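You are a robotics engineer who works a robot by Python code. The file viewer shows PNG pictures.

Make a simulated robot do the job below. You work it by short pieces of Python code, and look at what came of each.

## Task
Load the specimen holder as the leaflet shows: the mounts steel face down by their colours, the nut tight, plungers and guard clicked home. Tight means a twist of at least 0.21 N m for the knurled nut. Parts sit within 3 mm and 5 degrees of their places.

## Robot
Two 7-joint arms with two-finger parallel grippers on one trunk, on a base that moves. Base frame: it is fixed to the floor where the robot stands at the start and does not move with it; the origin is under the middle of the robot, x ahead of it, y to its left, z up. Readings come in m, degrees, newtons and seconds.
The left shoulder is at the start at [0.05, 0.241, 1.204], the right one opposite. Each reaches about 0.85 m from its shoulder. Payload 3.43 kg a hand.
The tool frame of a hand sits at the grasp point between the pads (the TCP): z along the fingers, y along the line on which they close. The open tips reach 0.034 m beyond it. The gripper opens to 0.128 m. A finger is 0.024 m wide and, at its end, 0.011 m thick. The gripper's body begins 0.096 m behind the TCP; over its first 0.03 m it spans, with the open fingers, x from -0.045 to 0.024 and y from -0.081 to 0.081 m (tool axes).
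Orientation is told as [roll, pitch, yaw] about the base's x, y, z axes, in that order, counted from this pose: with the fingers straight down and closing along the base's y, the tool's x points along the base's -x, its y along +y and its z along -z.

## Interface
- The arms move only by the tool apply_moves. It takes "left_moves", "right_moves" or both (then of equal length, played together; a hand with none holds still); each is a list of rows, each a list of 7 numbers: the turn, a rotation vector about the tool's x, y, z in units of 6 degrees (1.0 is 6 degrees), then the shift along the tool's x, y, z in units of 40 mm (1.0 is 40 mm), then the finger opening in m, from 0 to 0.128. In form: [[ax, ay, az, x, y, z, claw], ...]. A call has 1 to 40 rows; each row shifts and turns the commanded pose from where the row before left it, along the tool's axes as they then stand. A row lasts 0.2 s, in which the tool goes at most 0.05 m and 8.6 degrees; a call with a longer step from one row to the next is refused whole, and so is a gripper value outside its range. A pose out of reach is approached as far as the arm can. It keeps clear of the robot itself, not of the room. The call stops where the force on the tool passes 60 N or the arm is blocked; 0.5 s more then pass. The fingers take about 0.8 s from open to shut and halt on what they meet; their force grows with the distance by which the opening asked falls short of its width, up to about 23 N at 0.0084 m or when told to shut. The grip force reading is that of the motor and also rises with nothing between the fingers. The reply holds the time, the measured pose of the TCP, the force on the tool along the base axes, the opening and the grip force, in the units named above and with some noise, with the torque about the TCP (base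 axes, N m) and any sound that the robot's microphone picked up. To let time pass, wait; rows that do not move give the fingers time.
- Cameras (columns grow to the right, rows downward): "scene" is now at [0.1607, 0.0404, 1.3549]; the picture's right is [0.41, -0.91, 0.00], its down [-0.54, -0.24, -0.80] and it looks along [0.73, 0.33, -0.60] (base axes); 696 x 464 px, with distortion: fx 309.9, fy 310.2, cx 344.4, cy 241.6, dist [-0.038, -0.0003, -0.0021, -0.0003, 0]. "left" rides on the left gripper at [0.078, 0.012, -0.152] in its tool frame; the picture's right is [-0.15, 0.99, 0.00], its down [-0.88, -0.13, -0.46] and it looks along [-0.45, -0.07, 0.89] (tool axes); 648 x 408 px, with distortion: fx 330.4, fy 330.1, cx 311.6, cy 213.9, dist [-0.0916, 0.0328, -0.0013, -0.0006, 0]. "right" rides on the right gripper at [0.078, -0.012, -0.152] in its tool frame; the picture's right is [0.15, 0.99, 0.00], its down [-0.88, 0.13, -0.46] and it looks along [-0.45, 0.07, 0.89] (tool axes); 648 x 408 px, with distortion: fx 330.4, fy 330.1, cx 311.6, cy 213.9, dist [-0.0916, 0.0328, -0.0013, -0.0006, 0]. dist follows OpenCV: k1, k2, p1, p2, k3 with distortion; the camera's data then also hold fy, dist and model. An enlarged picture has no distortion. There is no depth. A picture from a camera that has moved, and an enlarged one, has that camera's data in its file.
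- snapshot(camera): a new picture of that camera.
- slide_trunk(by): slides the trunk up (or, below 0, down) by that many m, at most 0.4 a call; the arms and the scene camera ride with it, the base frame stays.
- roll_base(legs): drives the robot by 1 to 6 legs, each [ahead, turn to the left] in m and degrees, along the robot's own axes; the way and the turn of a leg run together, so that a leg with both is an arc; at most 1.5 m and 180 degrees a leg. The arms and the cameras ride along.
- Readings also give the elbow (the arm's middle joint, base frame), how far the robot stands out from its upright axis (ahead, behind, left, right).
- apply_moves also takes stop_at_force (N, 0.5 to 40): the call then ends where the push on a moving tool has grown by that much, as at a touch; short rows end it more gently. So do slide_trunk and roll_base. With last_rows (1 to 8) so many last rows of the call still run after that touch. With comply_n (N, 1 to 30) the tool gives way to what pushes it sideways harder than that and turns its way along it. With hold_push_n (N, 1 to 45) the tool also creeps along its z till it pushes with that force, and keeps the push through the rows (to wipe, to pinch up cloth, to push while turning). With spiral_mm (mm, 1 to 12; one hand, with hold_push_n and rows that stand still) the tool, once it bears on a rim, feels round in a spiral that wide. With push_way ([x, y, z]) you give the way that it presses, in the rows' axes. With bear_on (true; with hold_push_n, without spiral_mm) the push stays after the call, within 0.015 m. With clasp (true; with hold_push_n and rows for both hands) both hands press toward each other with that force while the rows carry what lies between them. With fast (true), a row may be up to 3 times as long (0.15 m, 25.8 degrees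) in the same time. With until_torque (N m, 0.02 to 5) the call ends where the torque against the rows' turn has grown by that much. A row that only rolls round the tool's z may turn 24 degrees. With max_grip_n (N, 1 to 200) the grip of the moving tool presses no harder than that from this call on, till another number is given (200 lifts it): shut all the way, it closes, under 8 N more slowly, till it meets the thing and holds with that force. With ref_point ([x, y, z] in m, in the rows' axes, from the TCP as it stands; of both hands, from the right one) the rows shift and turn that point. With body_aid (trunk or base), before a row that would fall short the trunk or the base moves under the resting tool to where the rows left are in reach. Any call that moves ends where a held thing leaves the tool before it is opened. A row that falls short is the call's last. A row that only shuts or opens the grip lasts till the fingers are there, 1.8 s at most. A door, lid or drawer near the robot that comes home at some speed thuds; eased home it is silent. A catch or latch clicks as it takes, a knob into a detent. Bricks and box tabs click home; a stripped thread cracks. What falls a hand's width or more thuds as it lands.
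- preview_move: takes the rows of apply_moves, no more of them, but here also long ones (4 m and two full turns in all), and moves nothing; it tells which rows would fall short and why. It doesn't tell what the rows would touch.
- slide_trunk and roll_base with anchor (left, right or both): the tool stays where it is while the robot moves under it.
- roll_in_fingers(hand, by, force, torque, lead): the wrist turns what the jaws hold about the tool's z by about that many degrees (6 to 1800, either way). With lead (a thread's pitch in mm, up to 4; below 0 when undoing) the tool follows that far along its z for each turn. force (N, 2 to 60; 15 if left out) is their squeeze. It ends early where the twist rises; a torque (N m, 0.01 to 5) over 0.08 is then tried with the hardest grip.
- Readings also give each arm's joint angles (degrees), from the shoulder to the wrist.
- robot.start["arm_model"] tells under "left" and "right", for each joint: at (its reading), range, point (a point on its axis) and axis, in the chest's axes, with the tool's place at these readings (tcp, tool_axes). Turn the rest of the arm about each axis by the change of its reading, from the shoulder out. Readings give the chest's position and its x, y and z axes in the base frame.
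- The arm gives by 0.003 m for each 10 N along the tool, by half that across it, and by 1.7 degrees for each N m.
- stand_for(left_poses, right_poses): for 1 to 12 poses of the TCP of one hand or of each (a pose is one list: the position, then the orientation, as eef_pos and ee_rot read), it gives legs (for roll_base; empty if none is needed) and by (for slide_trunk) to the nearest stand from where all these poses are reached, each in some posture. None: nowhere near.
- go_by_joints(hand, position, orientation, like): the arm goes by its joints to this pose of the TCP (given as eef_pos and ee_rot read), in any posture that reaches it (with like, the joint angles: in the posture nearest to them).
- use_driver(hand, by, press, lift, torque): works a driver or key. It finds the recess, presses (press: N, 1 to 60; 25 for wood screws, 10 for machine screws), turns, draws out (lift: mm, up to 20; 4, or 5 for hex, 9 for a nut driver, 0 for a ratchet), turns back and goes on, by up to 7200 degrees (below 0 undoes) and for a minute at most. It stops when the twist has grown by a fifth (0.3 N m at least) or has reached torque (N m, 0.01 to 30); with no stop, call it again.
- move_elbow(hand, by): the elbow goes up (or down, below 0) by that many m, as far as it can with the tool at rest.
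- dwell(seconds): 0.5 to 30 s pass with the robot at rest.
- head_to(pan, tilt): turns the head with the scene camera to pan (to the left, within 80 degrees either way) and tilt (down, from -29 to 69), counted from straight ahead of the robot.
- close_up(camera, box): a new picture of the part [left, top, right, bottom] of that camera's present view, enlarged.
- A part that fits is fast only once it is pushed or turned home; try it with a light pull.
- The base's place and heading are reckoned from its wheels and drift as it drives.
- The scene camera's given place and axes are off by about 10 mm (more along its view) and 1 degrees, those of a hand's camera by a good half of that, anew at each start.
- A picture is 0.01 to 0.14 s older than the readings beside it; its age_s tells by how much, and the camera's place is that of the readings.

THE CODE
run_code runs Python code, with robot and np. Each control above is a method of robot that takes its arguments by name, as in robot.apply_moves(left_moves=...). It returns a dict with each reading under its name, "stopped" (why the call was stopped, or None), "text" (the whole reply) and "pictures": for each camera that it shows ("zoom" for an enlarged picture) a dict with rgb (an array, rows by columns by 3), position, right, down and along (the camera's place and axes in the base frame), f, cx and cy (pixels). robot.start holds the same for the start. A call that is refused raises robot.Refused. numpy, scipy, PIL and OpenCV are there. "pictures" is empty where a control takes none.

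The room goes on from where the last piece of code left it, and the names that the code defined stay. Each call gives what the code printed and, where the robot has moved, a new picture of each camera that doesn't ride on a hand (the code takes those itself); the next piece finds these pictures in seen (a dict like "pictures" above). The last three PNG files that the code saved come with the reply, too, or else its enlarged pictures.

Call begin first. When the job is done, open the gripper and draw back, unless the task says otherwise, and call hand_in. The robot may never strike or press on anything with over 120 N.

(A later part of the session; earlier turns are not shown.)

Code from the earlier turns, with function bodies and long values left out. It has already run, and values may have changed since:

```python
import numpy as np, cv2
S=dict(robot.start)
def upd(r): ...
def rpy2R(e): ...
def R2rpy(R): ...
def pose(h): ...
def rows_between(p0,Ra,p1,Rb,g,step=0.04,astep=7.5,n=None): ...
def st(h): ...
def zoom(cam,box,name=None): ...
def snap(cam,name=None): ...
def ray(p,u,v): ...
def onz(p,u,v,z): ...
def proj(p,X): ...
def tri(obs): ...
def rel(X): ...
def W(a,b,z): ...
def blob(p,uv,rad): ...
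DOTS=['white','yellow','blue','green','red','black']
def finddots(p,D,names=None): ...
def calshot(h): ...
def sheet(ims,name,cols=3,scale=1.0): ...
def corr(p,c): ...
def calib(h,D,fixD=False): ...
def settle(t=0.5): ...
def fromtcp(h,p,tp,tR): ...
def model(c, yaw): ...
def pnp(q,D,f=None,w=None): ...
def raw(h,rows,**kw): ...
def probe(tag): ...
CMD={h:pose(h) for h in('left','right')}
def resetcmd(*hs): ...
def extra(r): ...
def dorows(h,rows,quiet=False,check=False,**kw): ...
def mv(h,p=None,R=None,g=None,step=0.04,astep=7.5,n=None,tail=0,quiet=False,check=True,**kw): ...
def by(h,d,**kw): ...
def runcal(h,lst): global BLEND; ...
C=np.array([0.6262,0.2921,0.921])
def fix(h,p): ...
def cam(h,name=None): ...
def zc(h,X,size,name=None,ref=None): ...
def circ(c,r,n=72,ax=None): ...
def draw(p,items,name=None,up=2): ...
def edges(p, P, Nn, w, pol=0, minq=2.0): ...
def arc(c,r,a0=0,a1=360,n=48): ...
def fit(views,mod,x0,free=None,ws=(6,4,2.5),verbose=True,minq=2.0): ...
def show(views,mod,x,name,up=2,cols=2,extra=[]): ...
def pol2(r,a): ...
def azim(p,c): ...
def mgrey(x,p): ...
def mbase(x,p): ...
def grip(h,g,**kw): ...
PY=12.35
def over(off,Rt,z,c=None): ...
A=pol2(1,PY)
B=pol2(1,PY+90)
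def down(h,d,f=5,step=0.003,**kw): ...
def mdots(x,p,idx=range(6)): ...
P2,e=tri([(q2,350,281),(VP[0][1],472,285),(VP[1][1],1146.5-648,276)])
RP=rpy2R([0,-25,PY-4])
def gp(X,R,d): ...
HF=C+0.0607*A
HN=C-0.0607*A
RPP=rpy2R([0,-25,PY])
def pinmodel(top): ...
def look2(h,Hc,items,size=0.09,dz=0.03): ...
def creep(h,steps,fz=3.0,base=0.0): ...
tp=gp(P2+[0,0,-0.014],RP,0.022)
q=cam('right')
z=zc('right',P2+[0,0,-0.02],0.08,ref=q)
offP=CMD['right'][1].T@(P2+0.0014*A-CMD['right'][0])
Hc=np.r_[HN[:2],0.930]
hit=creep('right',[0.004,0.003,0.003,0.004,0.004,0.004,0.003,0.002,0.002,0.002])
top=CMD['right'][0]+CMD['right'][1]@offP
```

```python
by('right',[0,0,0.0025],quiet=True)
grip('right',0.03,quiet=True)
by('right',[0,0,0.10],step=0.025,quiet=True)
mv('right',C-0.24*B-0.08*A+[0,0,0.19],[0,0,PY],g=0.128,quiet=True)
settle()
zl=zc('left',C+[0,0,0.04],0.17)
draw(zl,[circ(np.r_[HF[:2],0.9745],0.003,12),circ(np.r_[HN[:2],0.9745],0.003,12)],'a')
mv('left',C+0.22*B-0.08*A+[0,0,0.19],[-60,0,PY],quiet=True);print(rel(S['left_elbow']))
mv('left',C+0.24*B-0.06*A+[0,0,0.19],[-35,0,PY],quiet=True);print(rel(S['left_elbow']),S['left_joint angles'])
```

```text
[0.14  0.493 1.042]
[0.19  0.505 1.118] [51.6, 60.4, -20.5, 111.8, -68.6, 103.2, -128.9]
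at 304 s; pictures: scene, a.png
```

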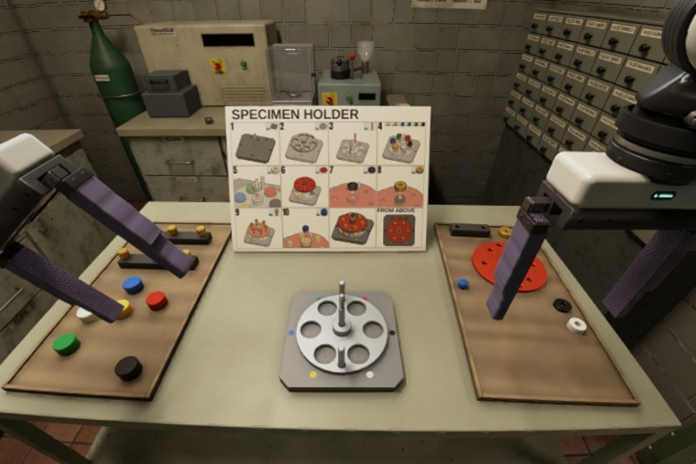

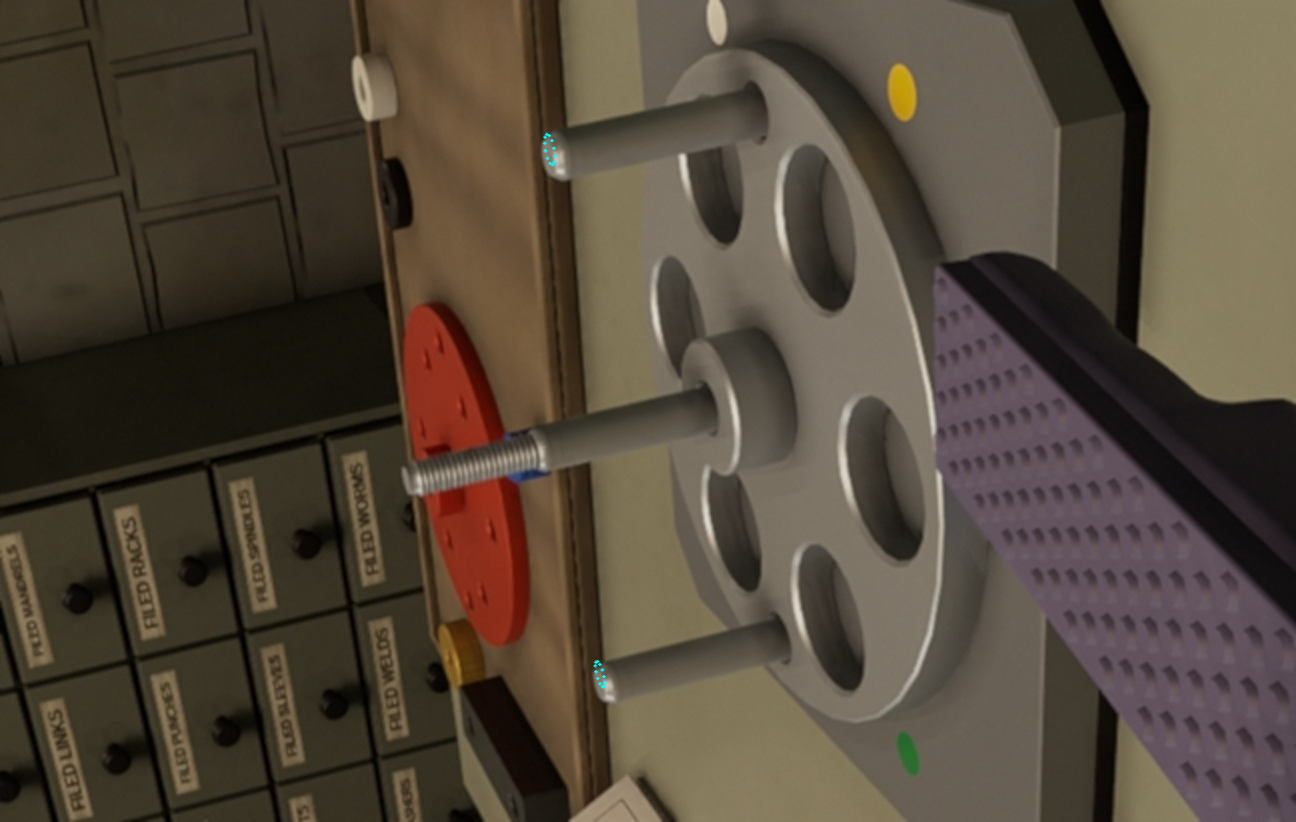

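```python
mv('left',W(0.45,0.33,1.10),[0,0,12],quiet=True);print(rel(S['left_elbow']),S['left_joint angles'])
mv('right',C-0.24*B-0.08*A+[0,0,0.19],[40,0,PY],quiet=True);print(rel(S['right_elbow']))
SIDER=(C-0.21*B-0.08*A+[0,0,0.14],[75,0,PY])
mv('right',*SIDER,quiet=True);print(rel(S['right_elbow']),S['right_joint angles'])
VM=[]
for pp,e in [(W(0.45,0.40,1.04),[0,0,12]),(W(0.46,0.39,1.04),[0,0,90]),(W(0.43,0.39,1.04),[0,-22,12])]:
    mv('left',pp,e,quiet=True);settle();print(rel(S['left_elbow']))
    VM.append(zc('left',W(0.47,0.39,0.925),0.22))
sheet([v['rgb'] for v in VM],'a',2)
```

```text
[0.236 0.495 1.206] [88.4, 57.5, -63.1, 98.5, -86.9, 115.9, -138.1]
[ 0.123 -0.545  1.235]
[ 0.108 -0.462  0.992] [9.4, 44.4, 8.4, 108.5, -58.1, 90.8, -151.0]
[0.183 0.526 1.202]
[0.196 0.519 1.207]
[0.092 0.549 1.21 ]
at 320 s; pictures: scene, a.png
```

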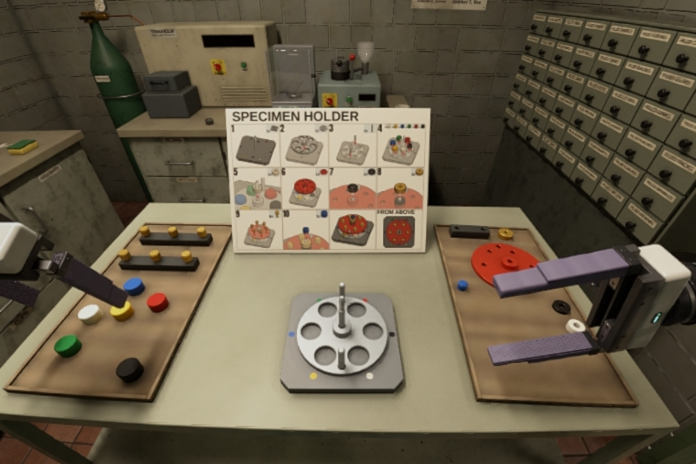

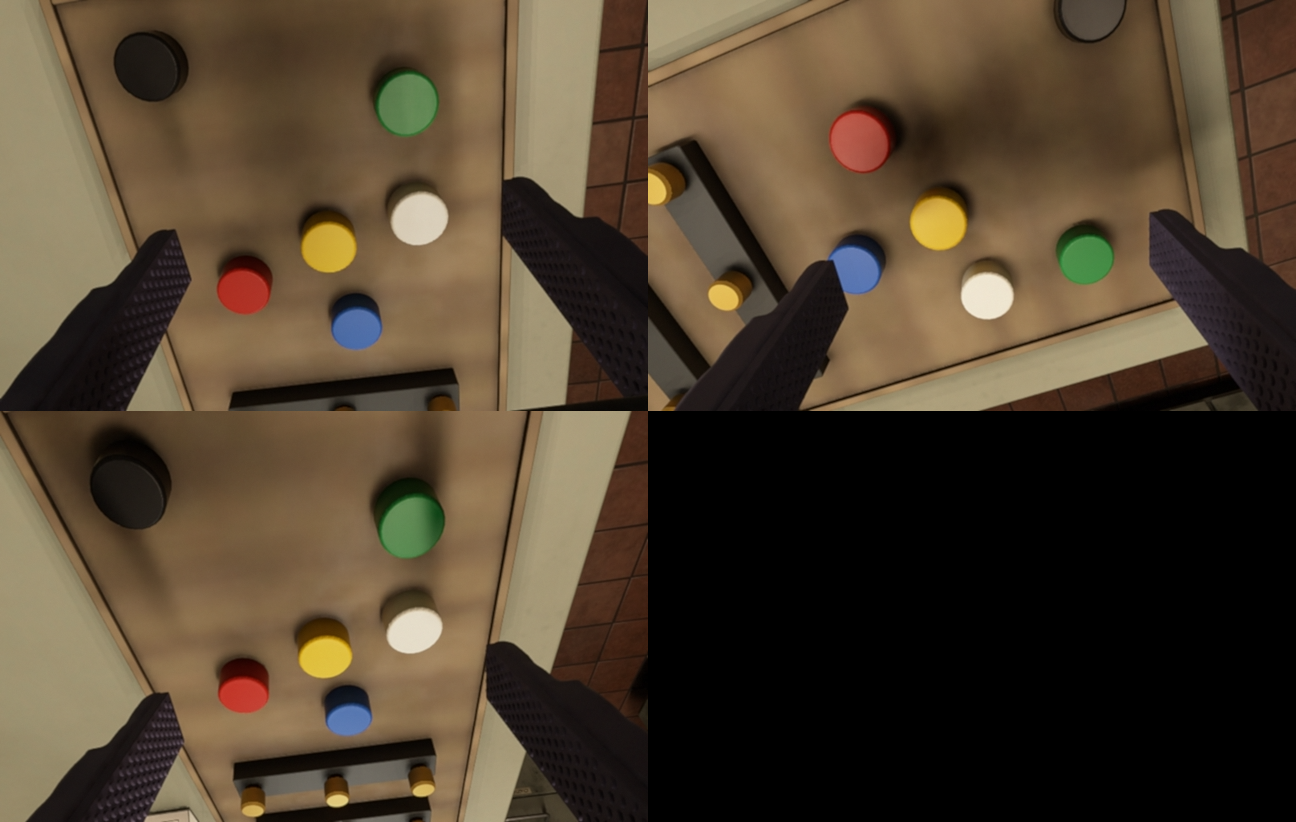

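```python
def mtop(x,p):
    c=np.array([x['x'],x['y'],x['z']]);return [(*arc(c,x['r'],n=48),0)]
init=dict(black=(148,67),green=(407,103),white=(419,217),yellow=(329,245),red=(244,287),blue=(357,326))
MT={}
for n,(u,v) in init.items():
    X=onz(VM[0],u,v,0.932)
    MT[n]=fit(VM,mtop,dict(x=X[0],y=X[1],z=X[2],r=0.0152),ws=(5,3,2))
sheet([draw(v,[mtop(MT[n],v)[0][0] for n in MT]) for v in VM[::2]],'a',1)
MP={n:np.array([MT[n][k] for k in 'xyz']) for n in MT}
for n in MP:print(n,rel(MP[n]),[(m,round(float(np.linalg.norm((MP[m]-MP[n])[:2])),3),round(float(np.degrees(np.arctan2(*(MP[m]-MP[n])[[1,0]]))-PY))) for m in MP if m!=n and np.linalg.norm(MP[m]-MP[n])<0.08])
```

```text
{'x': 0.4954, 'y': 0.5855, 'z': 0.9318, 'r': 0.0151} med 0.48 n 102
{'x': 0.5047, 'y': 0.7137, 'z': 0.9328, 'r': 0.0151} med 0.45 n 118
{'x': 0.5654, 'y': 0.7276, 'z': 0.9322, 'r': 0.0158} med 0.37 n 122
{'x': 0.5857, 'y': 0.6783, 'z': 0.9326, 'r': 0.0156} med 0.41 n 123
{'x': 0.6169, 'y': 0.6289, 'z': 0.9336, 'r': 0.0146} med 0.46 n 117
{'x': 0.6408, 'y': 0.6987, 'z': 0.933, 'r': 0.0153} med 0.39 n 125
black [0.383 0.316 0.932] []
green [0.418 0.439 0.933] [('white', 0.062, 1)]
white [0.48  0.441 0.932] [('green', 0.062, -179), ('yellow', 0.053, -80)]
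yellow [0.49  0.388 0.933] [('white', 0.053, 100), ('red', 0.058, -70), ('blue', 0.059, 8)]
red [0.511 0.334 0.934] [('yellow', 0.058, 110), ('blue', 0.074, 59)]
blue [0.548 0.397 0.933] [('yellow', 0.059, -172), ('red', 0.074, -121)]
at 320 s; pictures: a.png
```

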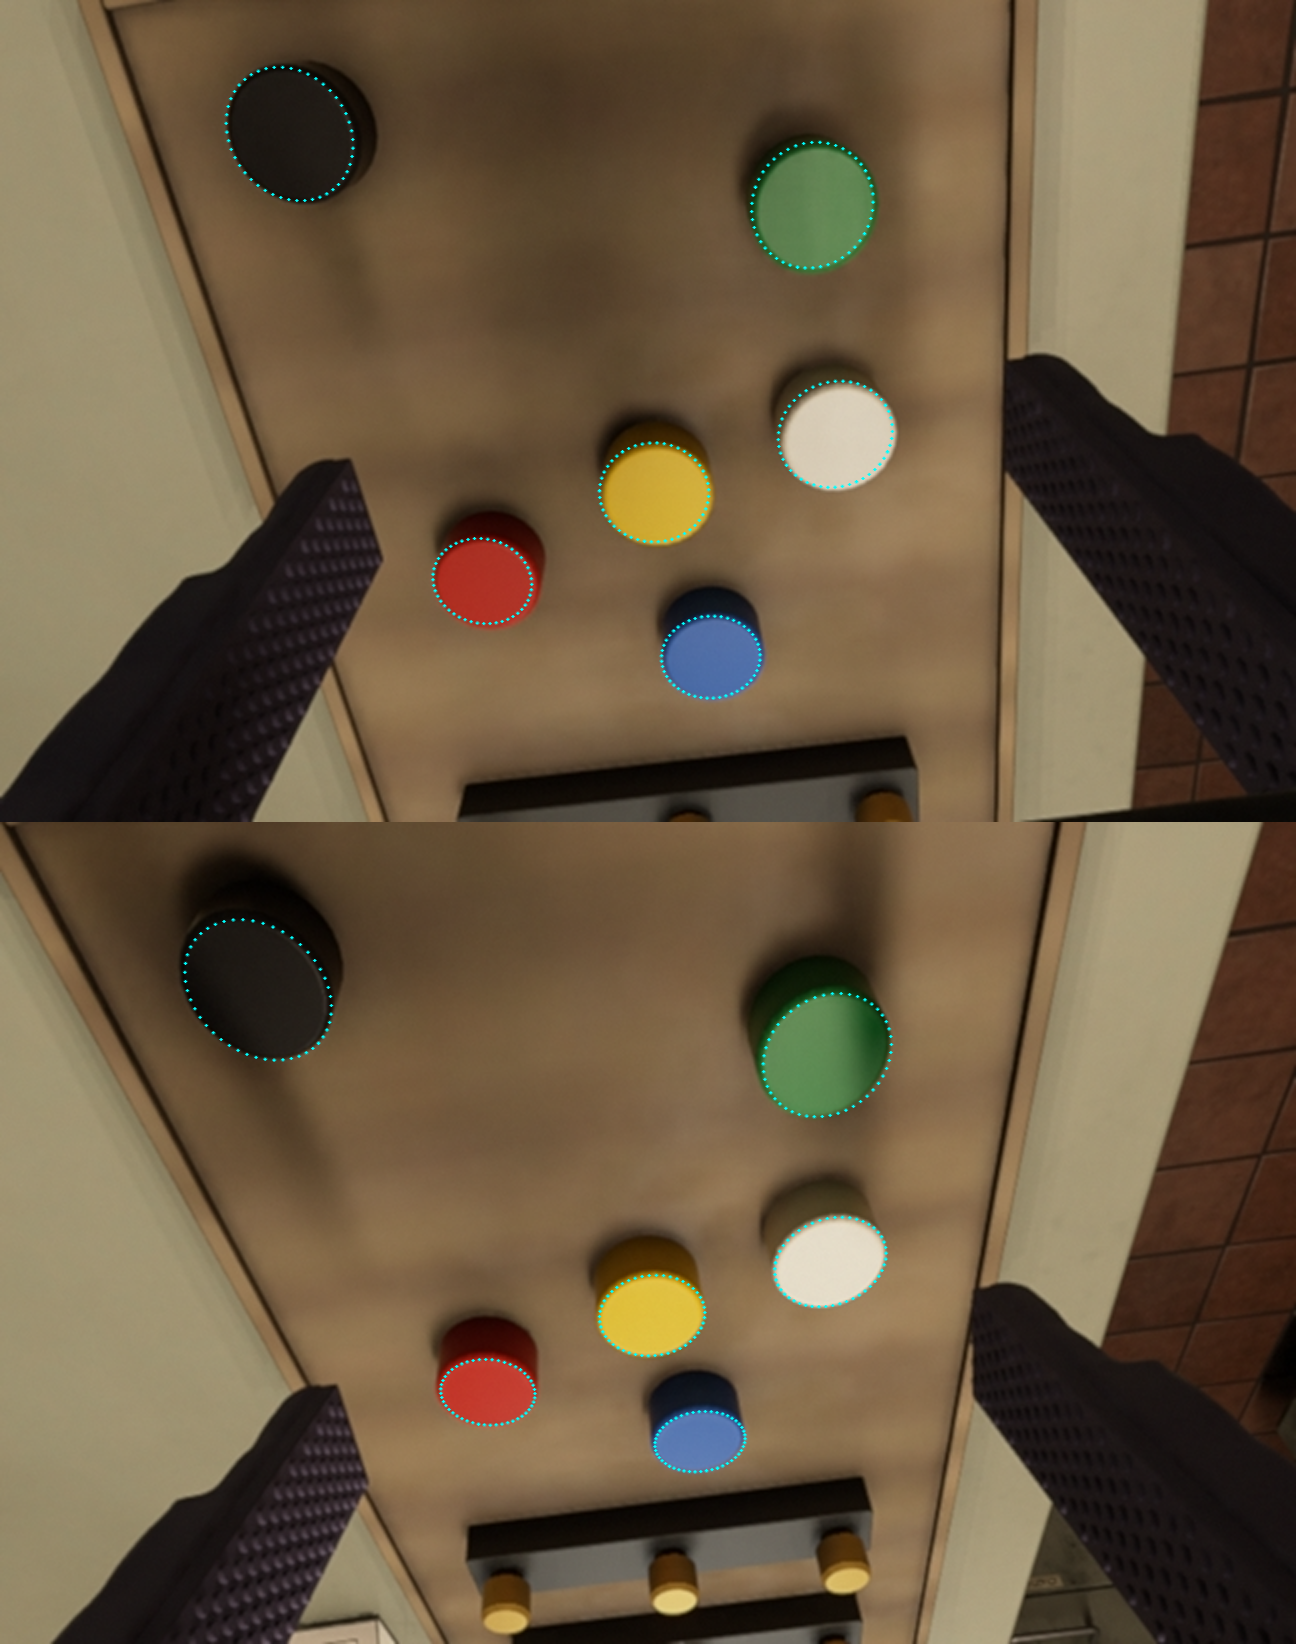

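```python
ZM=0.933
def mtop2(x,p,h='left'):
    c=np.array([x['x'],x['y'],x['z']]);az=R2rpy(CMD[h][1])[2]
    return [(*arc(c,x['r'],az-50,az+50,n=30),0),(*arc(c,x['r'],az+130,az+230,n=30),0)]
def pickmount(n,yaw):
    global offM
    X=MP[n].copy();X[2]=ZM;R=rpy2R([0,0,yaw])
    mv('left',[X[0],X[1],1.03],R,g=0.044,quiet=True)
    mv('left',[X[0],X[1],ZM+0.034+0.006],R,step=0.02,quiet=True);settle()
    z=zc('left',X,0.06);x=fit([z],mtop2,dict(x=X[0],y=X[1],z=ZM,r=0.0153),free=['x','y','r'],ws=(10,5,3))
    im=[draw(z,[m[0] for m in mtop2(x,z)],up=1)]
    assert np.hypot(x['x']-X[0],x['y']-X[1])<0.003
    mv('left',[x['x'],x['y'],ZM+0.034-0.0085],R,step=0.005,quiet=True,stop_at_force=4);assert not S['stopped']
    grip('left',0.0)
    tp=CMD['left'][0].copy()
    by('left',[0,0,0.02],step=0.01,tail=2)
    X2=np.array([x['x'],x['y'],ZM])+CMD['left'][0]-tp
    z=zc('left',X2,0.06);x=fit([z],mtop2,dict(x=X2[0],y=X2[1],z=X2[2],r=x['r']),free=['x','y'],ws=(8,4,3))
    im.append(draw(z,[m[0] for m in mtop2(x,z)],up=1));sheet(im,'a',2)
    offM=CMD['left'][1].T@(np.array([x['x'],x['y'],x['z']])-CMD['left'][0]);print('off mm',(offM*1e3).round(2))
mv('left',W(0.45,0.40,1.05),[0,0,PY+30],quiet=True)
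pickmount('white',PY+120)
```

```text
{'x': 0.5649, 'y': 0.7269, 'z': 0.933, 'r': 0.0152} med 0.44 n 60
left pos [0.5649, 0.727, 0.9583] rot [0.0, -0.1, 132.4] F [-0.5, -1.0, -0.4] M [0.0, -0.06, 0.0] w 0.0305 gf 23.3 stop None t 328.4
left pos [0.564, 0.7268, 0.9795] rot [0.0, 0.0, 132.4] F [0.5, -0.4, -0.7] M [-0.03, 0.0, 0.02] w 0.0305 gf 23.2 stop None t 329.5
{'x': 0.5647, 'y': 0.7268, 'z': 0.9531, 'r': 0.0152} med 0.6 n 58
off mm [ 0.03  0.13 25.47]
at 330 s; pictures: scene, a.png
```

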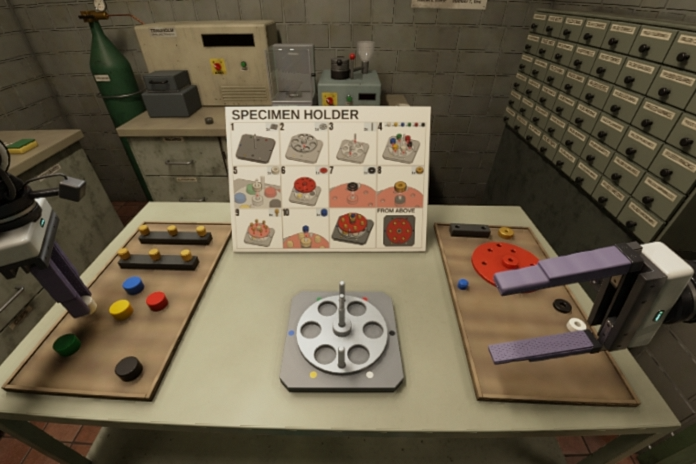

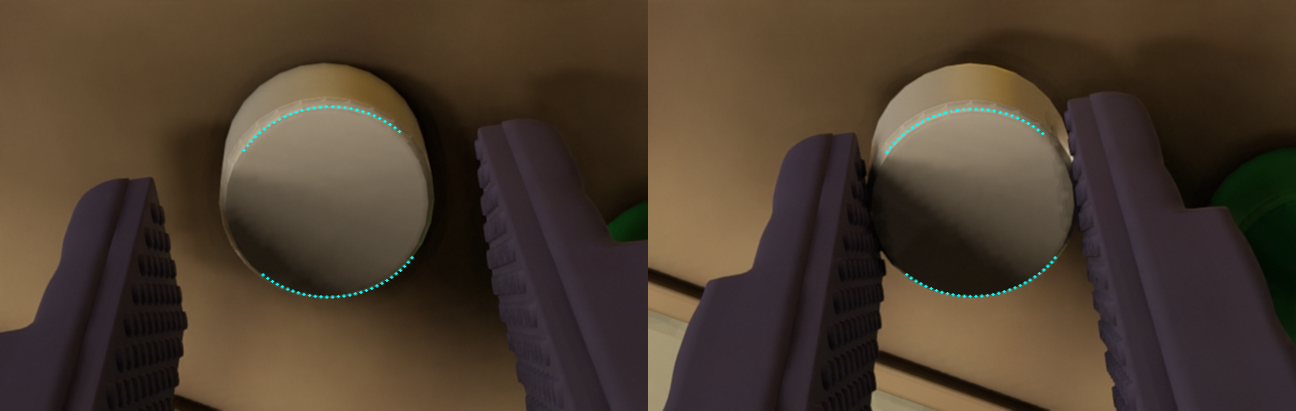

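```python
RPK=0.0497
PK={n:C*[1,1,0]+[0,0,0.930]+pol2(RPK,PY-150-60*i) for i,n in enumerate(DOTS)}
def mpock(x,p):
    c=np.array([x['x'],x['y'],x['z']]);o=[(*arc(c,0.0722,n=90),-1)]
    for i in range(6):
        if DOTS[i] not in FILLED:o.append((*arc(c+pol2(RPK,x['yaw']-150-60*i),0.017,n=36),1))
    return o
FILLED=[]
def hovermount(n,yaw):
    R=rpy2R([0,0,yaw]);t=PK[n]
    mv('left',CMD['left'][0]*[1,1,0]+[0,0,1.10],quiet=True)
    mv('left',[t[0],t[1],1.22],R,quiet=True);settle()
    zu=zc('right',CMD['left'][0]+CMD['left'][1]@offM+[0,0,-0.015],0.06)
    mv('left',over(offM,R,1.03,t),R,quiet=True)
    mv('left',over(offM,R,0.930+0.020+0.005,t),R,step=0.015,quiet=True,stop_at_force=5);assert not S['stopped'];settle();st('left')
    q=cam('left');z=zc('left',C+[0,0,0.01],0.19,ref=q)
    x=fit([z],mpock,dict(x=C[0],y=C[1],z=0.930,yaw=PY),free=['x','y'],ws=(4,2,1.5))
    top=CMD['left'][0]+CMD['left'][1]@offM
    zs=zc('right',t+[0,0,0.01],0.06)
    items=[circ(t,0.017,48),circ(top-[0,0,0.019],0.0158,36),circ(top-[0,0,0.001],0.0158,36)]
    sheet([zu['rgb'],draw(z,[m[0] for m in mpock(x,z)],up=1),draw(zs,items,up=1),draw(zc('left',t+[0,0,0.01],0.06,ref=q),items,up=1)],'a',2)
    d=np.array([x['x']-C[0],x['y']-C[1],0]);print('corr mm',(d*1e3).round(2));return d
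d=hovermount('white',PY+120)
```

```text
left pos [0.5887, 0.2593, 0.9813] rot [0.0, -0.1, 132.4] F [-0.3, 0.4, -0.4] M [0.02, -0.06, 0.01] w 0.0305 gf 22.9 stop None t 339.7
{'x': 0.6274, 'y': 0.2929, 'z': 0.93, 'yaw': 12.35} med 0.57 n 150
corr mm [1.18 0.8  0.  ]
at 340 s; pictures: scene, a.png
```

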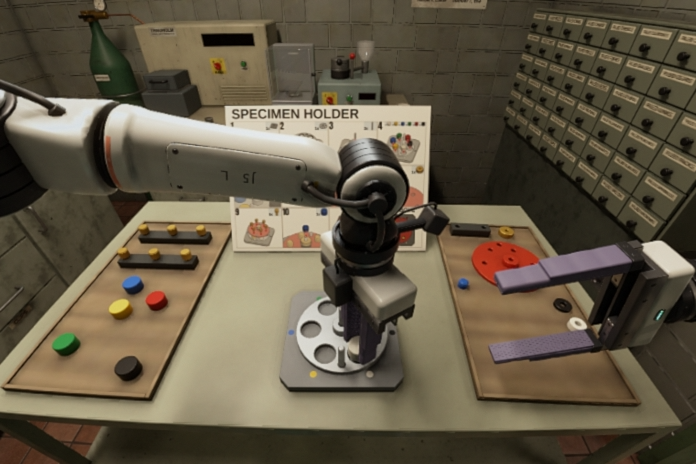

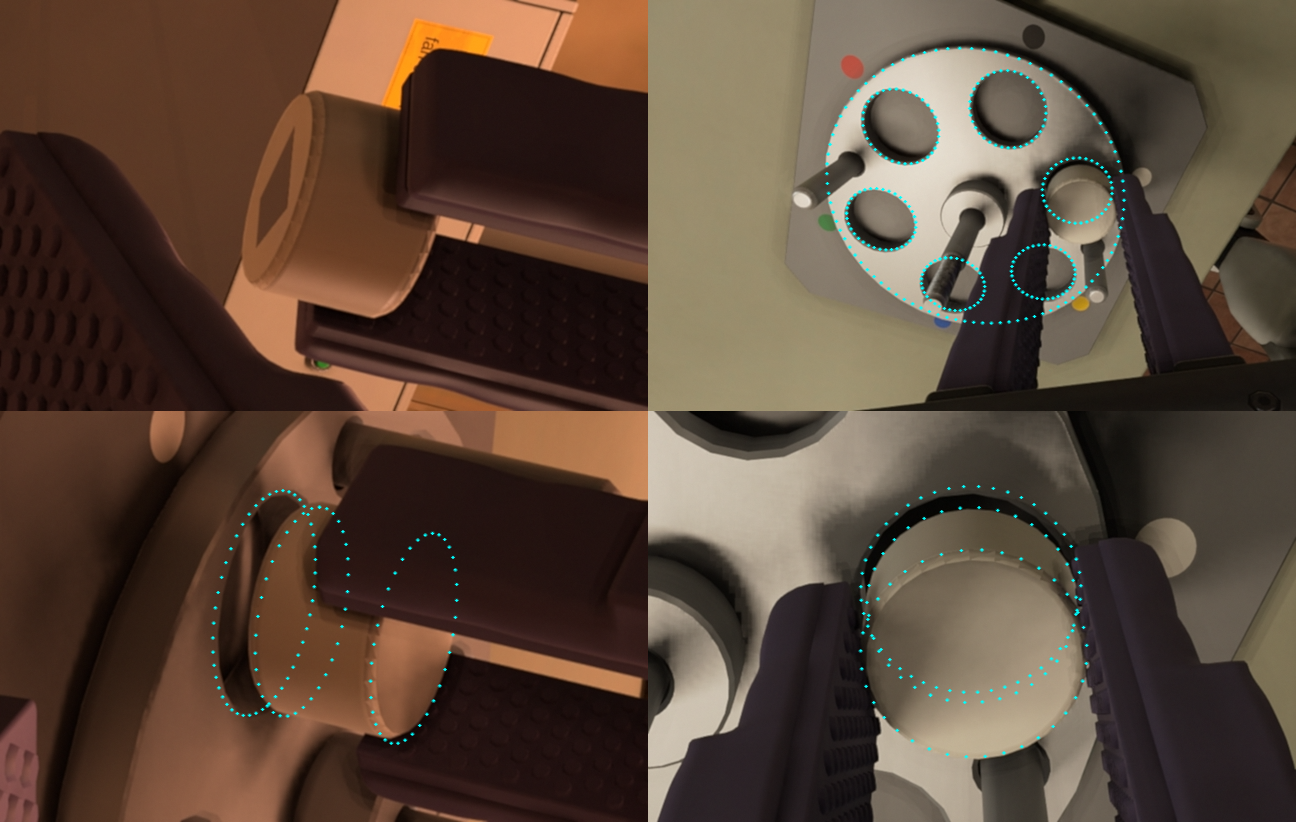

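```python
def seatmount(n,d):
    by('left',d,quiet=True)
    hit=creep('left',[0.003,0.002,0.002,0.003,0.002,0.001,0.001,0.001,0.001],fz=2.5)
    top=CMD['left'][0]+CMD['left'][1]@offM;print('top',top.round(4),hit)
    return hit and top[2]<0.9415
def leavemount(n):
    by('left',[0,0,0.0008],quiet=True)
    grip('left',0.037,quiet=True)
    by('left',[0,0,0.025],step=0.01,quiet=True)
    by('left',[0,0,0.085],step=0.03,quiet=True);FILLED.append(n)
ok=seatmount('white',d)
zs=zc('right',PK['white']+[0,0,0.01],0.06,'a')
```

```text
[0.5905 0.2596 0.9775] 0.9771 F(A,B,z) [-0.1 -0.8  0.9] [0.02, 0.04, 0.02] 0.0305
[0.5905 0.2596 0.9756] 0.976 F(A,B,z) [ 0.9  0.2 -0.7] [0.02, 0.0, 0.01] 0.0305
[0.5904 0.2595 0.9736] 0.9743 F(A,B,z) [-1.2 -1.1  0.1] [-0.05, 0.03, -0.02] 0.0305
[0.5903 0.2595 0.9706] 0.9705 F(A,B,z) [-0.6  0.5 -0.2] [0.01, 0.01, 0.0] 0.0305
[0.5903 0.2595 0.9685] 0.9677 F(A,B,z) [-0.4 -0.  -0.3] [0.01, -0.01, -0.01] 0.0305
[0.5903 0.2595 0.9676] 0.9679 F(A,B,z) [ 0.3 -0.6  0.3] [-0.02, 0.0, -0.01] 0.0305
[0.5903 0.2595 0.9667] 0.9682 F(A,B,z) [ 0.3  0.3 -0.4] [0.0, 0.01, 0.0] 0.0305
[0.5902 0.2595 0.9659] 0.9682 F(A,B,z) [ 0.1 -0.1  2.3] [0.03, 0.0, -0.02] 0.0305
[0.5902 0.2595 0.9649] 0.9682 F(A,B,z) [ 0.1 -0.2  4.8] [0.06, -0.01, -0.01] 0.0305
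top [0.5902 0.2594 0.9394] True
at 349 s; pictures: scene, a.png
```

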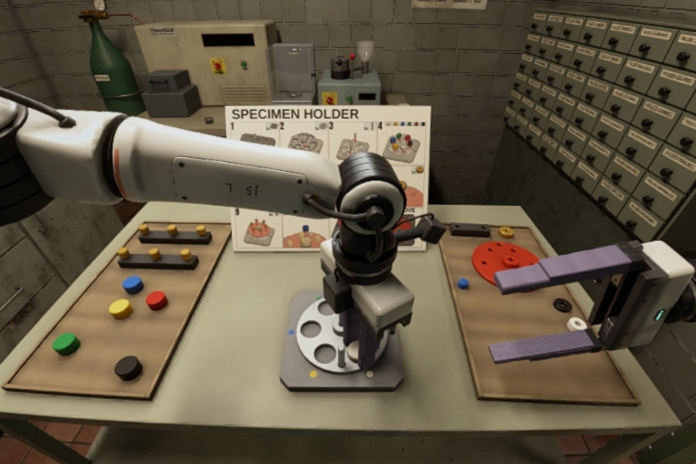

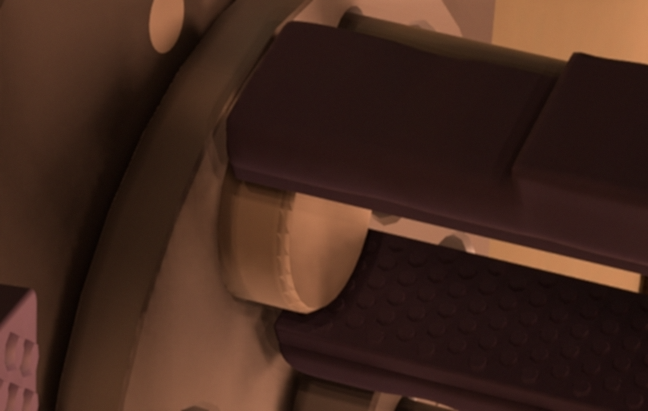

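```python
leavemount('white')
mv('left',W(0.45,0.25,1.08),[0,0,PY+60],quiet=True)
pickmount('yellow',PY+60);import shutil;shutil.copy('a.png','p.png')
d=hovermount('yellow',PY+60)
```

```text
{'x': 0.5852, 'y': 0.6791, 'z': 0.933, 'r': 0.015} med 0.45 n 59
left pos [0.586, 0.6796, 0.9594] rot [-0.1, -0.1, 72.3] F [-1.1, 0.6, 0.1] M [-0.03, -0.01, 0.01] w 0.0306 gf 23.1 stop None t 360.6
left pos [0.5858, 0.6793, 0.9771] rot [0.0, -0.1, 72.3] F [-0.1, 0.2, 0.6] M [-0.02, -0.02, -0.02] w 0.0306 gf 22.9 stop None t 361.7
{'x': 0.5854, 'y': 0.6784, 'z': 0.9529, 'r': 0.015} med 0.72 n 57
off mm [ 0.64 -0.28 25.47]
left pos [0.5779, 0.3083, 0.9796] rot [0.0, 0.0, 72.1] F [0.2, 0.0, -0.1] M [0.03, 0.0, -0.02] w 0.0306 gf 22.7 stop None t 371.5
{'x': 0.6274, 'y': 0.293, 'z': 0.93, 'yaw': 12.35} med 0.52 n 115
corr mm [1.17 0.91 0.  ]
at 372 s; pictures: scene, p.png, a.png
```

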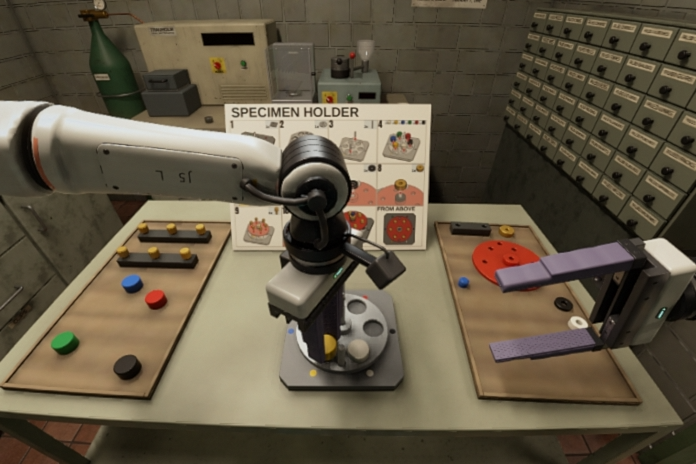

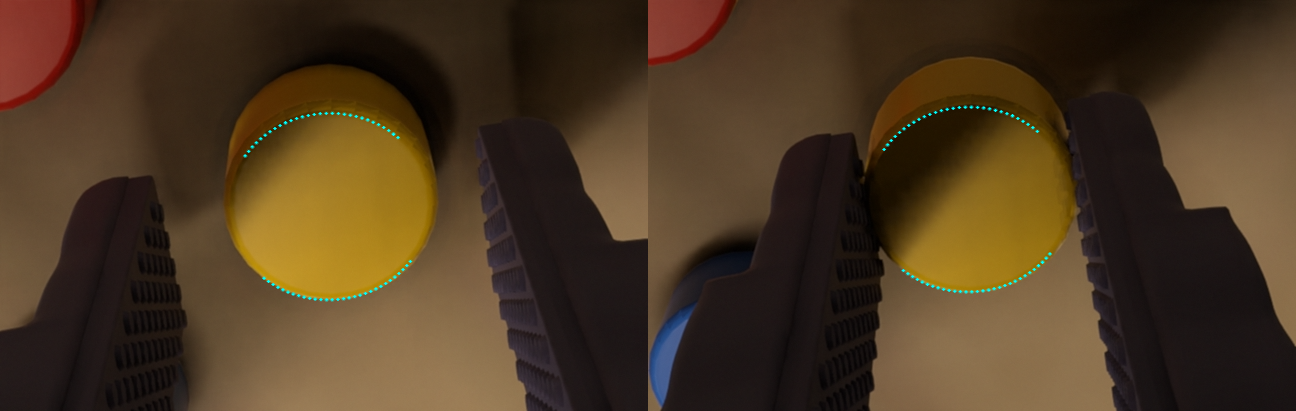

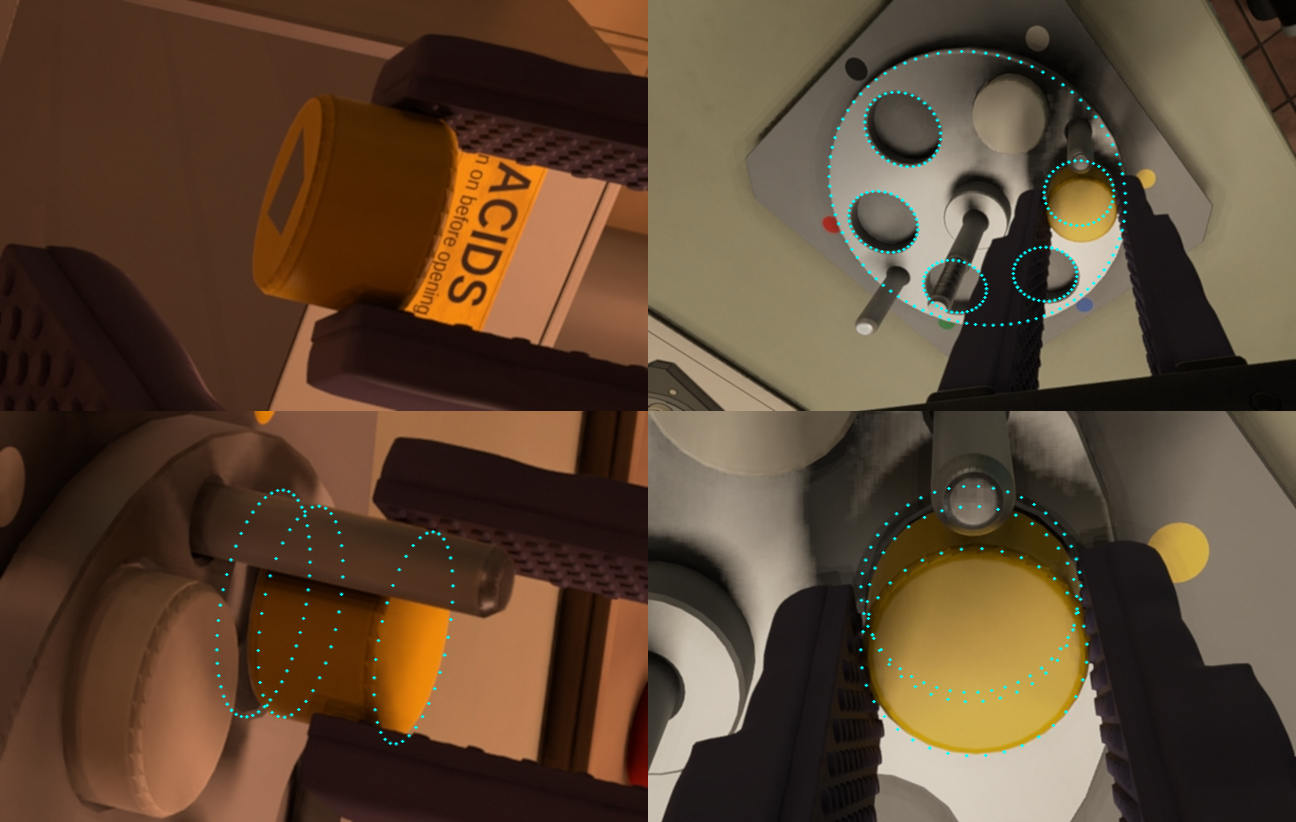

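```python
ok=seatmount('yellow',d);assert ok
leavemount('yellow')
mv('left',W(0.5,0.25,1.08),[0,0,PY],quiet=True)
pickmount('blue',PY);shutil.copy('a.png','p.png')
d=hovermount('blue',PY)
```

```text
[0.5799 0.3087 0.9773] 0.9772 F(A,B,z) [ 0.4  0.  -0.1] [-0.03, 0.02, 0.03] 0.0306
[0.5798 0.3086 0.9753] 0.9755 F(A,B,z) [ 0.5 -0.5 -0.2] [0.03, 0.03, -0.01] 0.0306
[0.5798 0.3086 0.9733] 0.9738 F(A,B,z) [-1.4  0.2 -0.2] [0.02, -0.01, -0.01] 0.0306
[0.5799 0.3086 0.9704] 0.9707 F(A,B,z) [ 0.6 -0.3 -0.2] [-0.03, 0.01, 0.02] 0.0306
[0.5799 0.3086 0.9684] 0.9691 F(A,B,z) [-0.7  0.6  0.4] [-0.01, 0.02, -0.01] 0.0306
[0.5798 0.3085 0.9675] 0.9678 F(A,B,z) [ 0.4  0.6 -0.3] [0.01, -0.04, -0.03] 0.0306
[0.5798 0.3085 0.9666] 0.9675 F(A,B,z) [-0.8  0.8 -0.6] [-0.01, 0.0, -0.01] 0.0306
[0.5798 0.3084 0.9657] 0.9672 F(A,B,z) [-0.5  0.2  2.3] [-0.04, -0.03, 0.02] 0.0306
[0.5799 0.3084 0.9649] 0.9672 F(A,B,z) [-0.3  0.2  3.9] [0.0, -0.04, -0.03] 0.0306
top [0.5799 0.3077 0.9394] True
{'x': 0.6405, 'y': 0.6977, 'z': 0.933, 'r': 0.0151} med 0.51 n 58
left pos [0.6417, 0.6981, 0.9573] rot [0.1, 0.0, 12.2] F [0.0, -0.5, 0.0] M [0.03, -0.02, -0.01] w 0.0305 gf 23.0 stop None t 391.6
left pos [0.6408, 0.6971, 0.9784] rot [0.0, 0.1, 12.2] F [-0.5, 0.5, 0.4] M [0.02, 0.0, 0.0] w 0.0305 gf 22.9 stop None t 392.8
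{'x': 0.6412, 'y': 0.6979, 'z': 0.953, 'r': 0.0151} med 0.92 n 58
off mm [-0.64  0.08 25.43]
left pos [0.6143, 0.3406, 0.9798] rot [0.0, -0.2, 12.2] F [-0.1, -0.4, -0.8] M [0.0, 0.01, -0.03] w 0.0305 gf 22.5 stop None t 402.5
{'x': 0.6271, 'y': 0.291, 'z': 0.93, 'yaw': 12.35} med 0.39 n 87
corr mm [ 0.87 -1.08  0.  ]
at 402 s; pictures: scene, p.png, a.png
```

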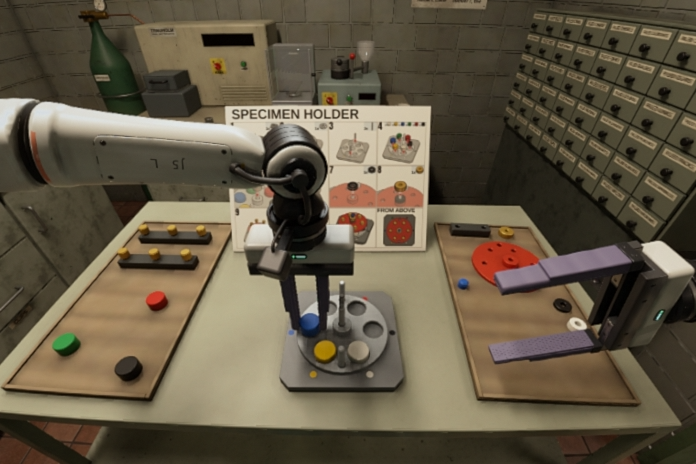

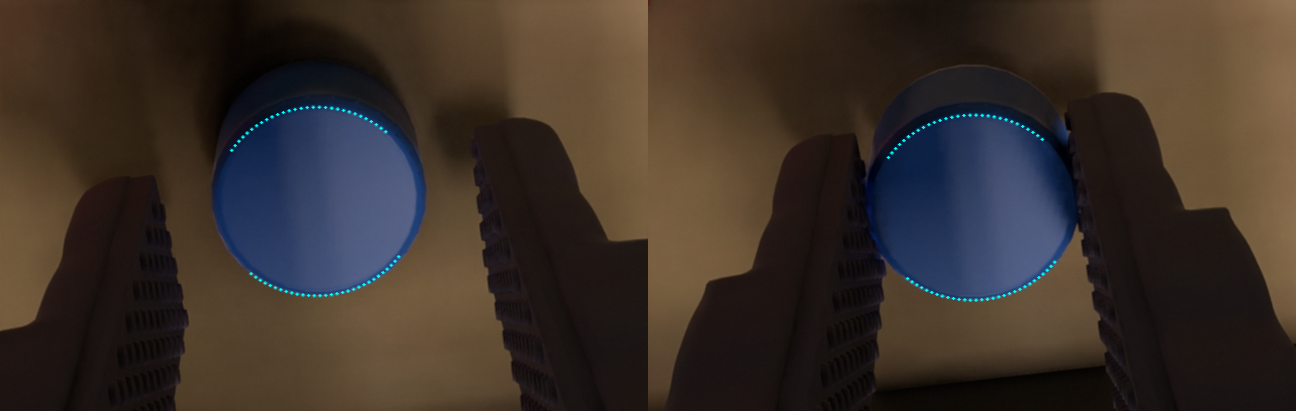

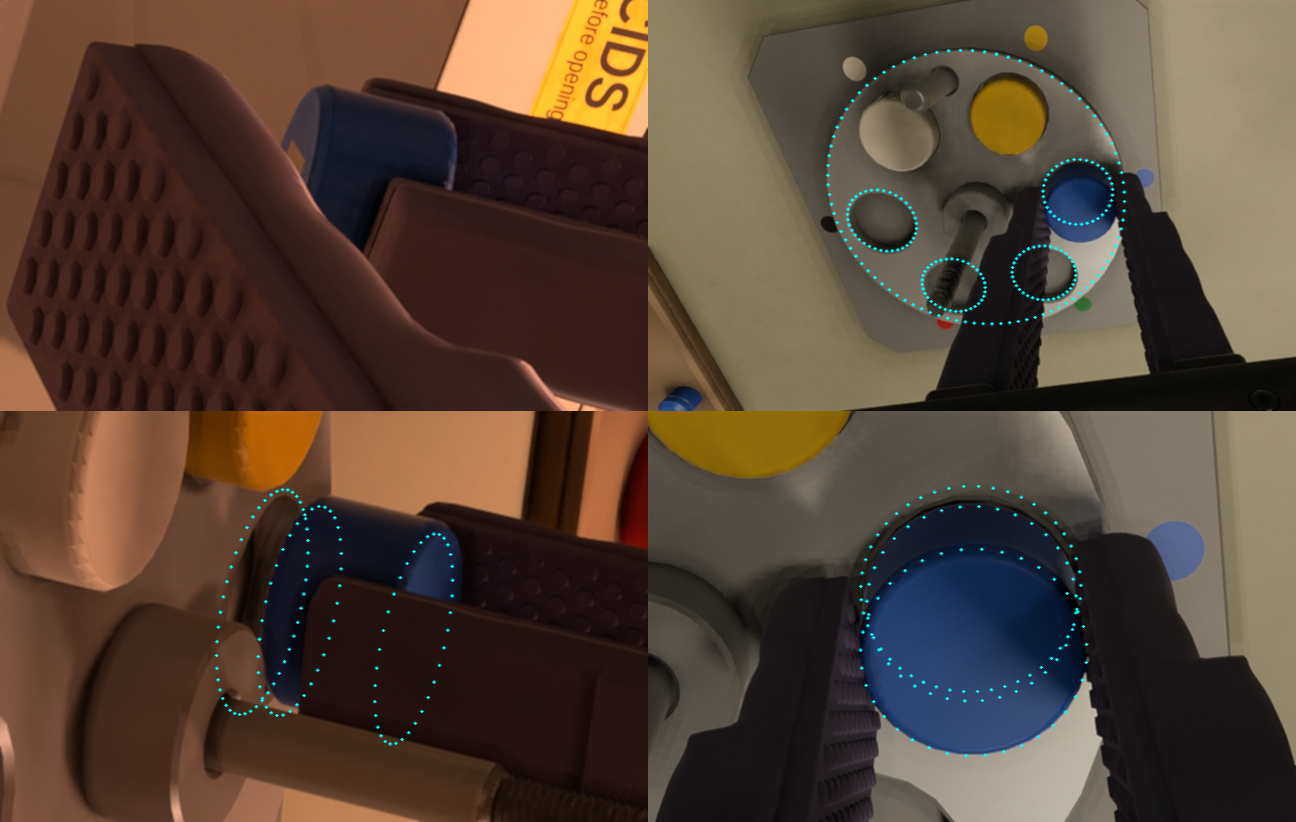

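```python
ok=seatmount('blue',d);assert ok
leavemount('blue')
mv('left',W(0.44,0.25,1.08),[0,0,PY+60],quiet=True)
pickmount('green',PY+120);shutil.copy('a.png','p.png')
d=hovermount('green',PY+120)
```

```text
[0.6158 0.3395 0.9774] 0.9779 F(A,B,z) [-0.6  0.1  0.4] [0.06, -0.02, -0.02] 0.0305
[0.6158 0.3395 0.9753] 0.9747 F(A,B,z) [ 0.4 -0.1 -0.5] [0.0, 0.01, 0.03] 0.0305
[0.6158 0.3394 0.9733] 0.9726 F(A,B,z) [1.8 1.8 1.5] [0.08, 0.0, 0.01] 0.0305
[0.6157 0.3395 0.9703] 0.9703 F(A,B,z) [1.8 2.9 0.5] [0.08, -0.06, 0.03] 0.0305
[0.6158 0.3396 0.9683] 0.9684 F(A,B,z) [2.7 2.  0.7] [0.07, -0.07, 0.01] 0.0305
[0.6158 0.3398 0.9672] 0.9667 F(A,B,z) [2.1 0.7 0.1] [0.05, -0.11, 0.02] 0.0305
[0.6158 0.3398 0.9663] 0.9665 F(A,B,z) [1.5 1.8 0. ] [0.11, -0.02, -0.03] 0.0305
[0.6159 0.3398 0.9653] 0.9662 F(A,B,z) [3.  1.4 1.3] [0.09, -0.07, 0.02] 0.0305
[0.6159 0.3398 0.9645] 0.9662 F(A,B,z) [1.2 0.8 2.6] [0.09, 0.0, 0.0] 0.0305
top [0.6166 0.3401 0.9391] True
{'x': 0.5036, 'y': 0.714, 'z': 0.933, 'r': 0.0146} med 0.36 n 53
left pos [0.5031, 0.7147, 0.957] rot [-0.1, -0.1, 132.4] F [0.3, -0.1, -0.2] M [0.04, 0.0, 0.02] w 0.0306 gf 23.0 stop None t 423.2
left pos [0.5021, 0.7145, 0.9788] rot [0.0, -0.1, 132.4] F [0.1, 0.1, -0.2] M [0.01, 0.0, 0.01] w 0.0306 gf 22.8 stop None t 424.3
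{'x': 0.5033, 'y': 0.7141, 'z': 0.953, 'r': 0.0146} med 0.27 n 54
off mm [-0.07  0.11 25.38]
  >> ['stopped in row 5 (left hand): the held thing left the tool; the commanded pose is now the measured one']
left pos [0.6626, 0.3247, 0.9801] rot [0.0, -0.1, 132.4] F [0.4, -0.2, 0.9] M [0.03, -0.01, 0.02] w 0.0 gf 17.1 stop None t 434.5
{'x': 0.6269, 'y': 0.2915, 'z': 0.93, 'yaw': 12.35} med 0.45 n 99
corr mm [ 0.75 -0.64  0.  ]
at 434 s; pictures: scene, p.png, a.png
```

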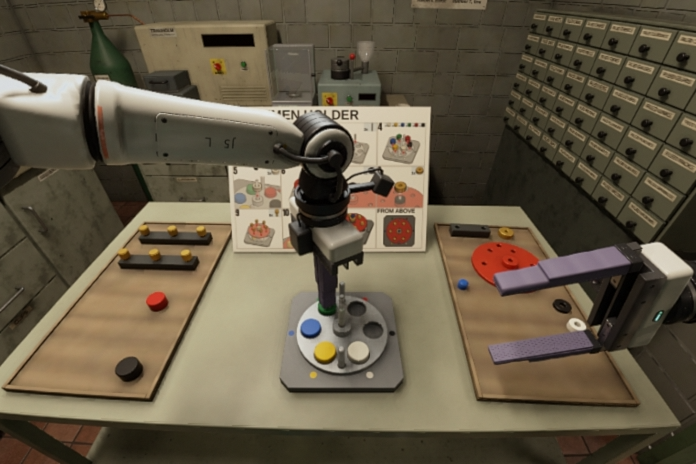

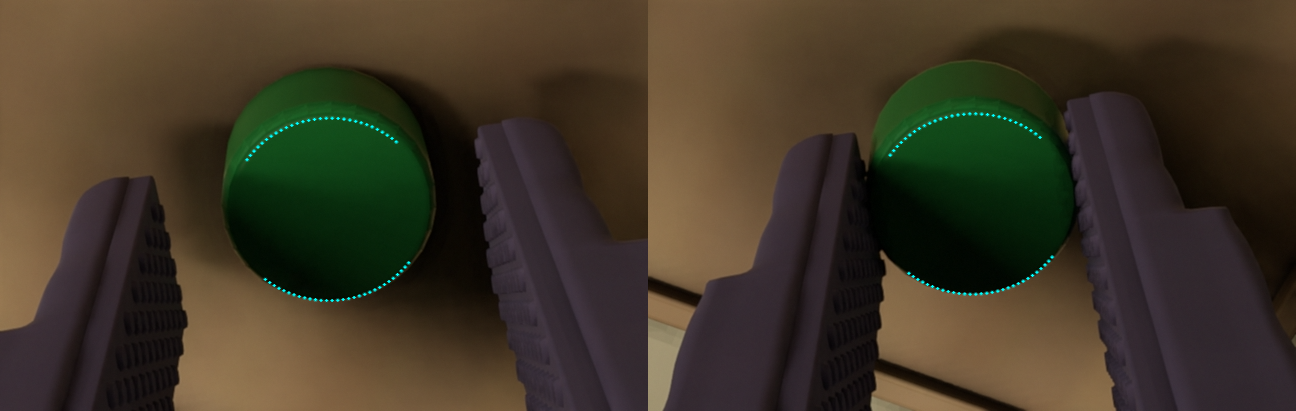

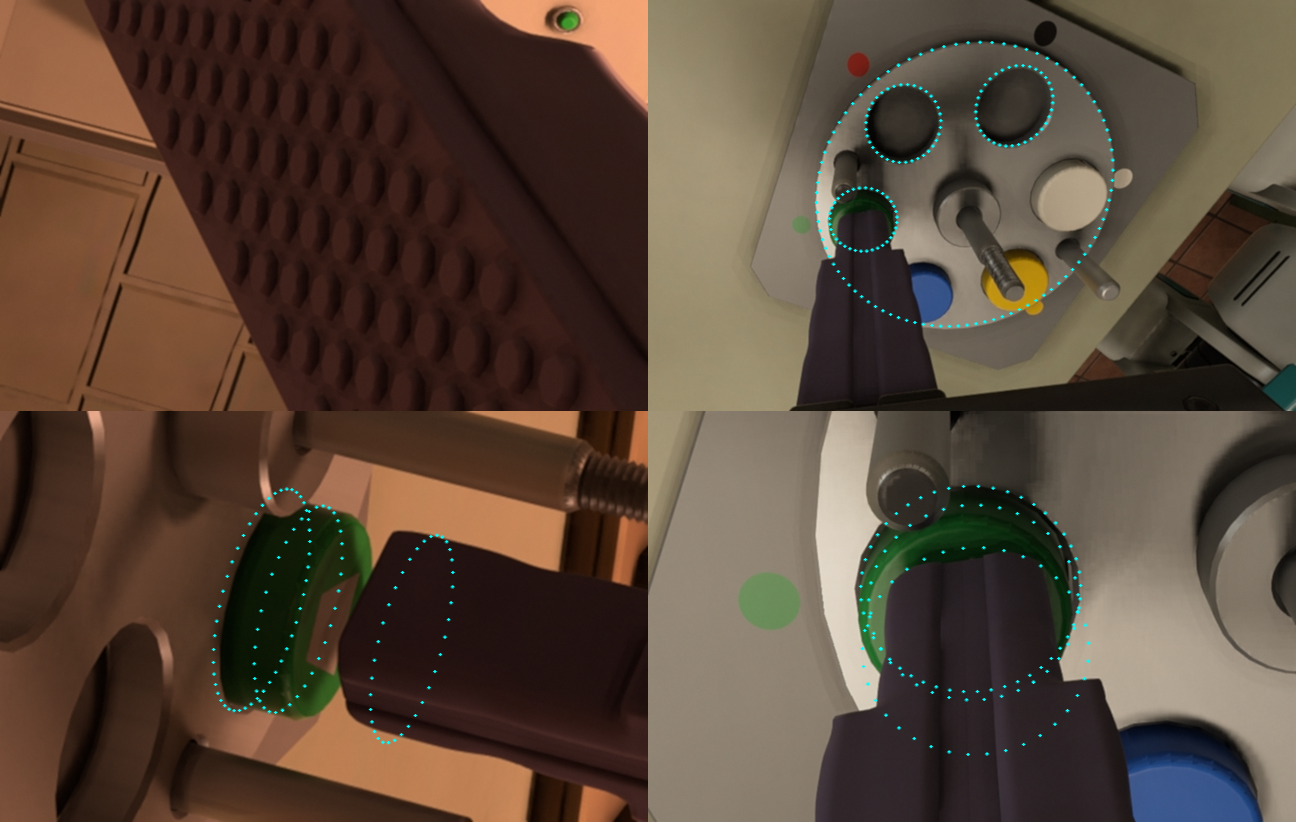

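```python
_dorows=dorows
def dorows(h,rows,quiet=False,check=False,**kw):
    r=_dorows(h,rows,quiet,check,**kw)
    if r['stopped'] and (not any(k in kw for k in('stop_at_force','until_torque','spiral_mm')) or 'left the tool' in r['stopped']): raise RuntimeError('STOPPED '+r['stopped'])
    return r
by('left',[0,0,0.03],step=0.01,quiet=True)
by('left',[0,0,0.04],step=0.02,g=0.06,tail=3);settle()
q=cam('left');z1=zc('left',C+[0,0,0.01],0.19,ref=q);z2=zc('left',PK['green']+[0,0,0.01],0.06,ref=q)
z3=zc('right',C+[0,0,0.02],0.15);z4=zc('right',PK['green']+[0,0,0.01],0.06)
sheet([z['rgb'] for z in(z1,z2,z3,z4)],'a',2)
```

```text
left pos [0.6627, 0.3251, 1.0514] rot [-0.1, 0.0, 132.4] F [-0.1, -0.7, 0.8] M [-0.01, 0.02, -0.02] w 0.06 gf 0.1 stop None t 436.6
at 437 s; pictures: scene, a.png
```

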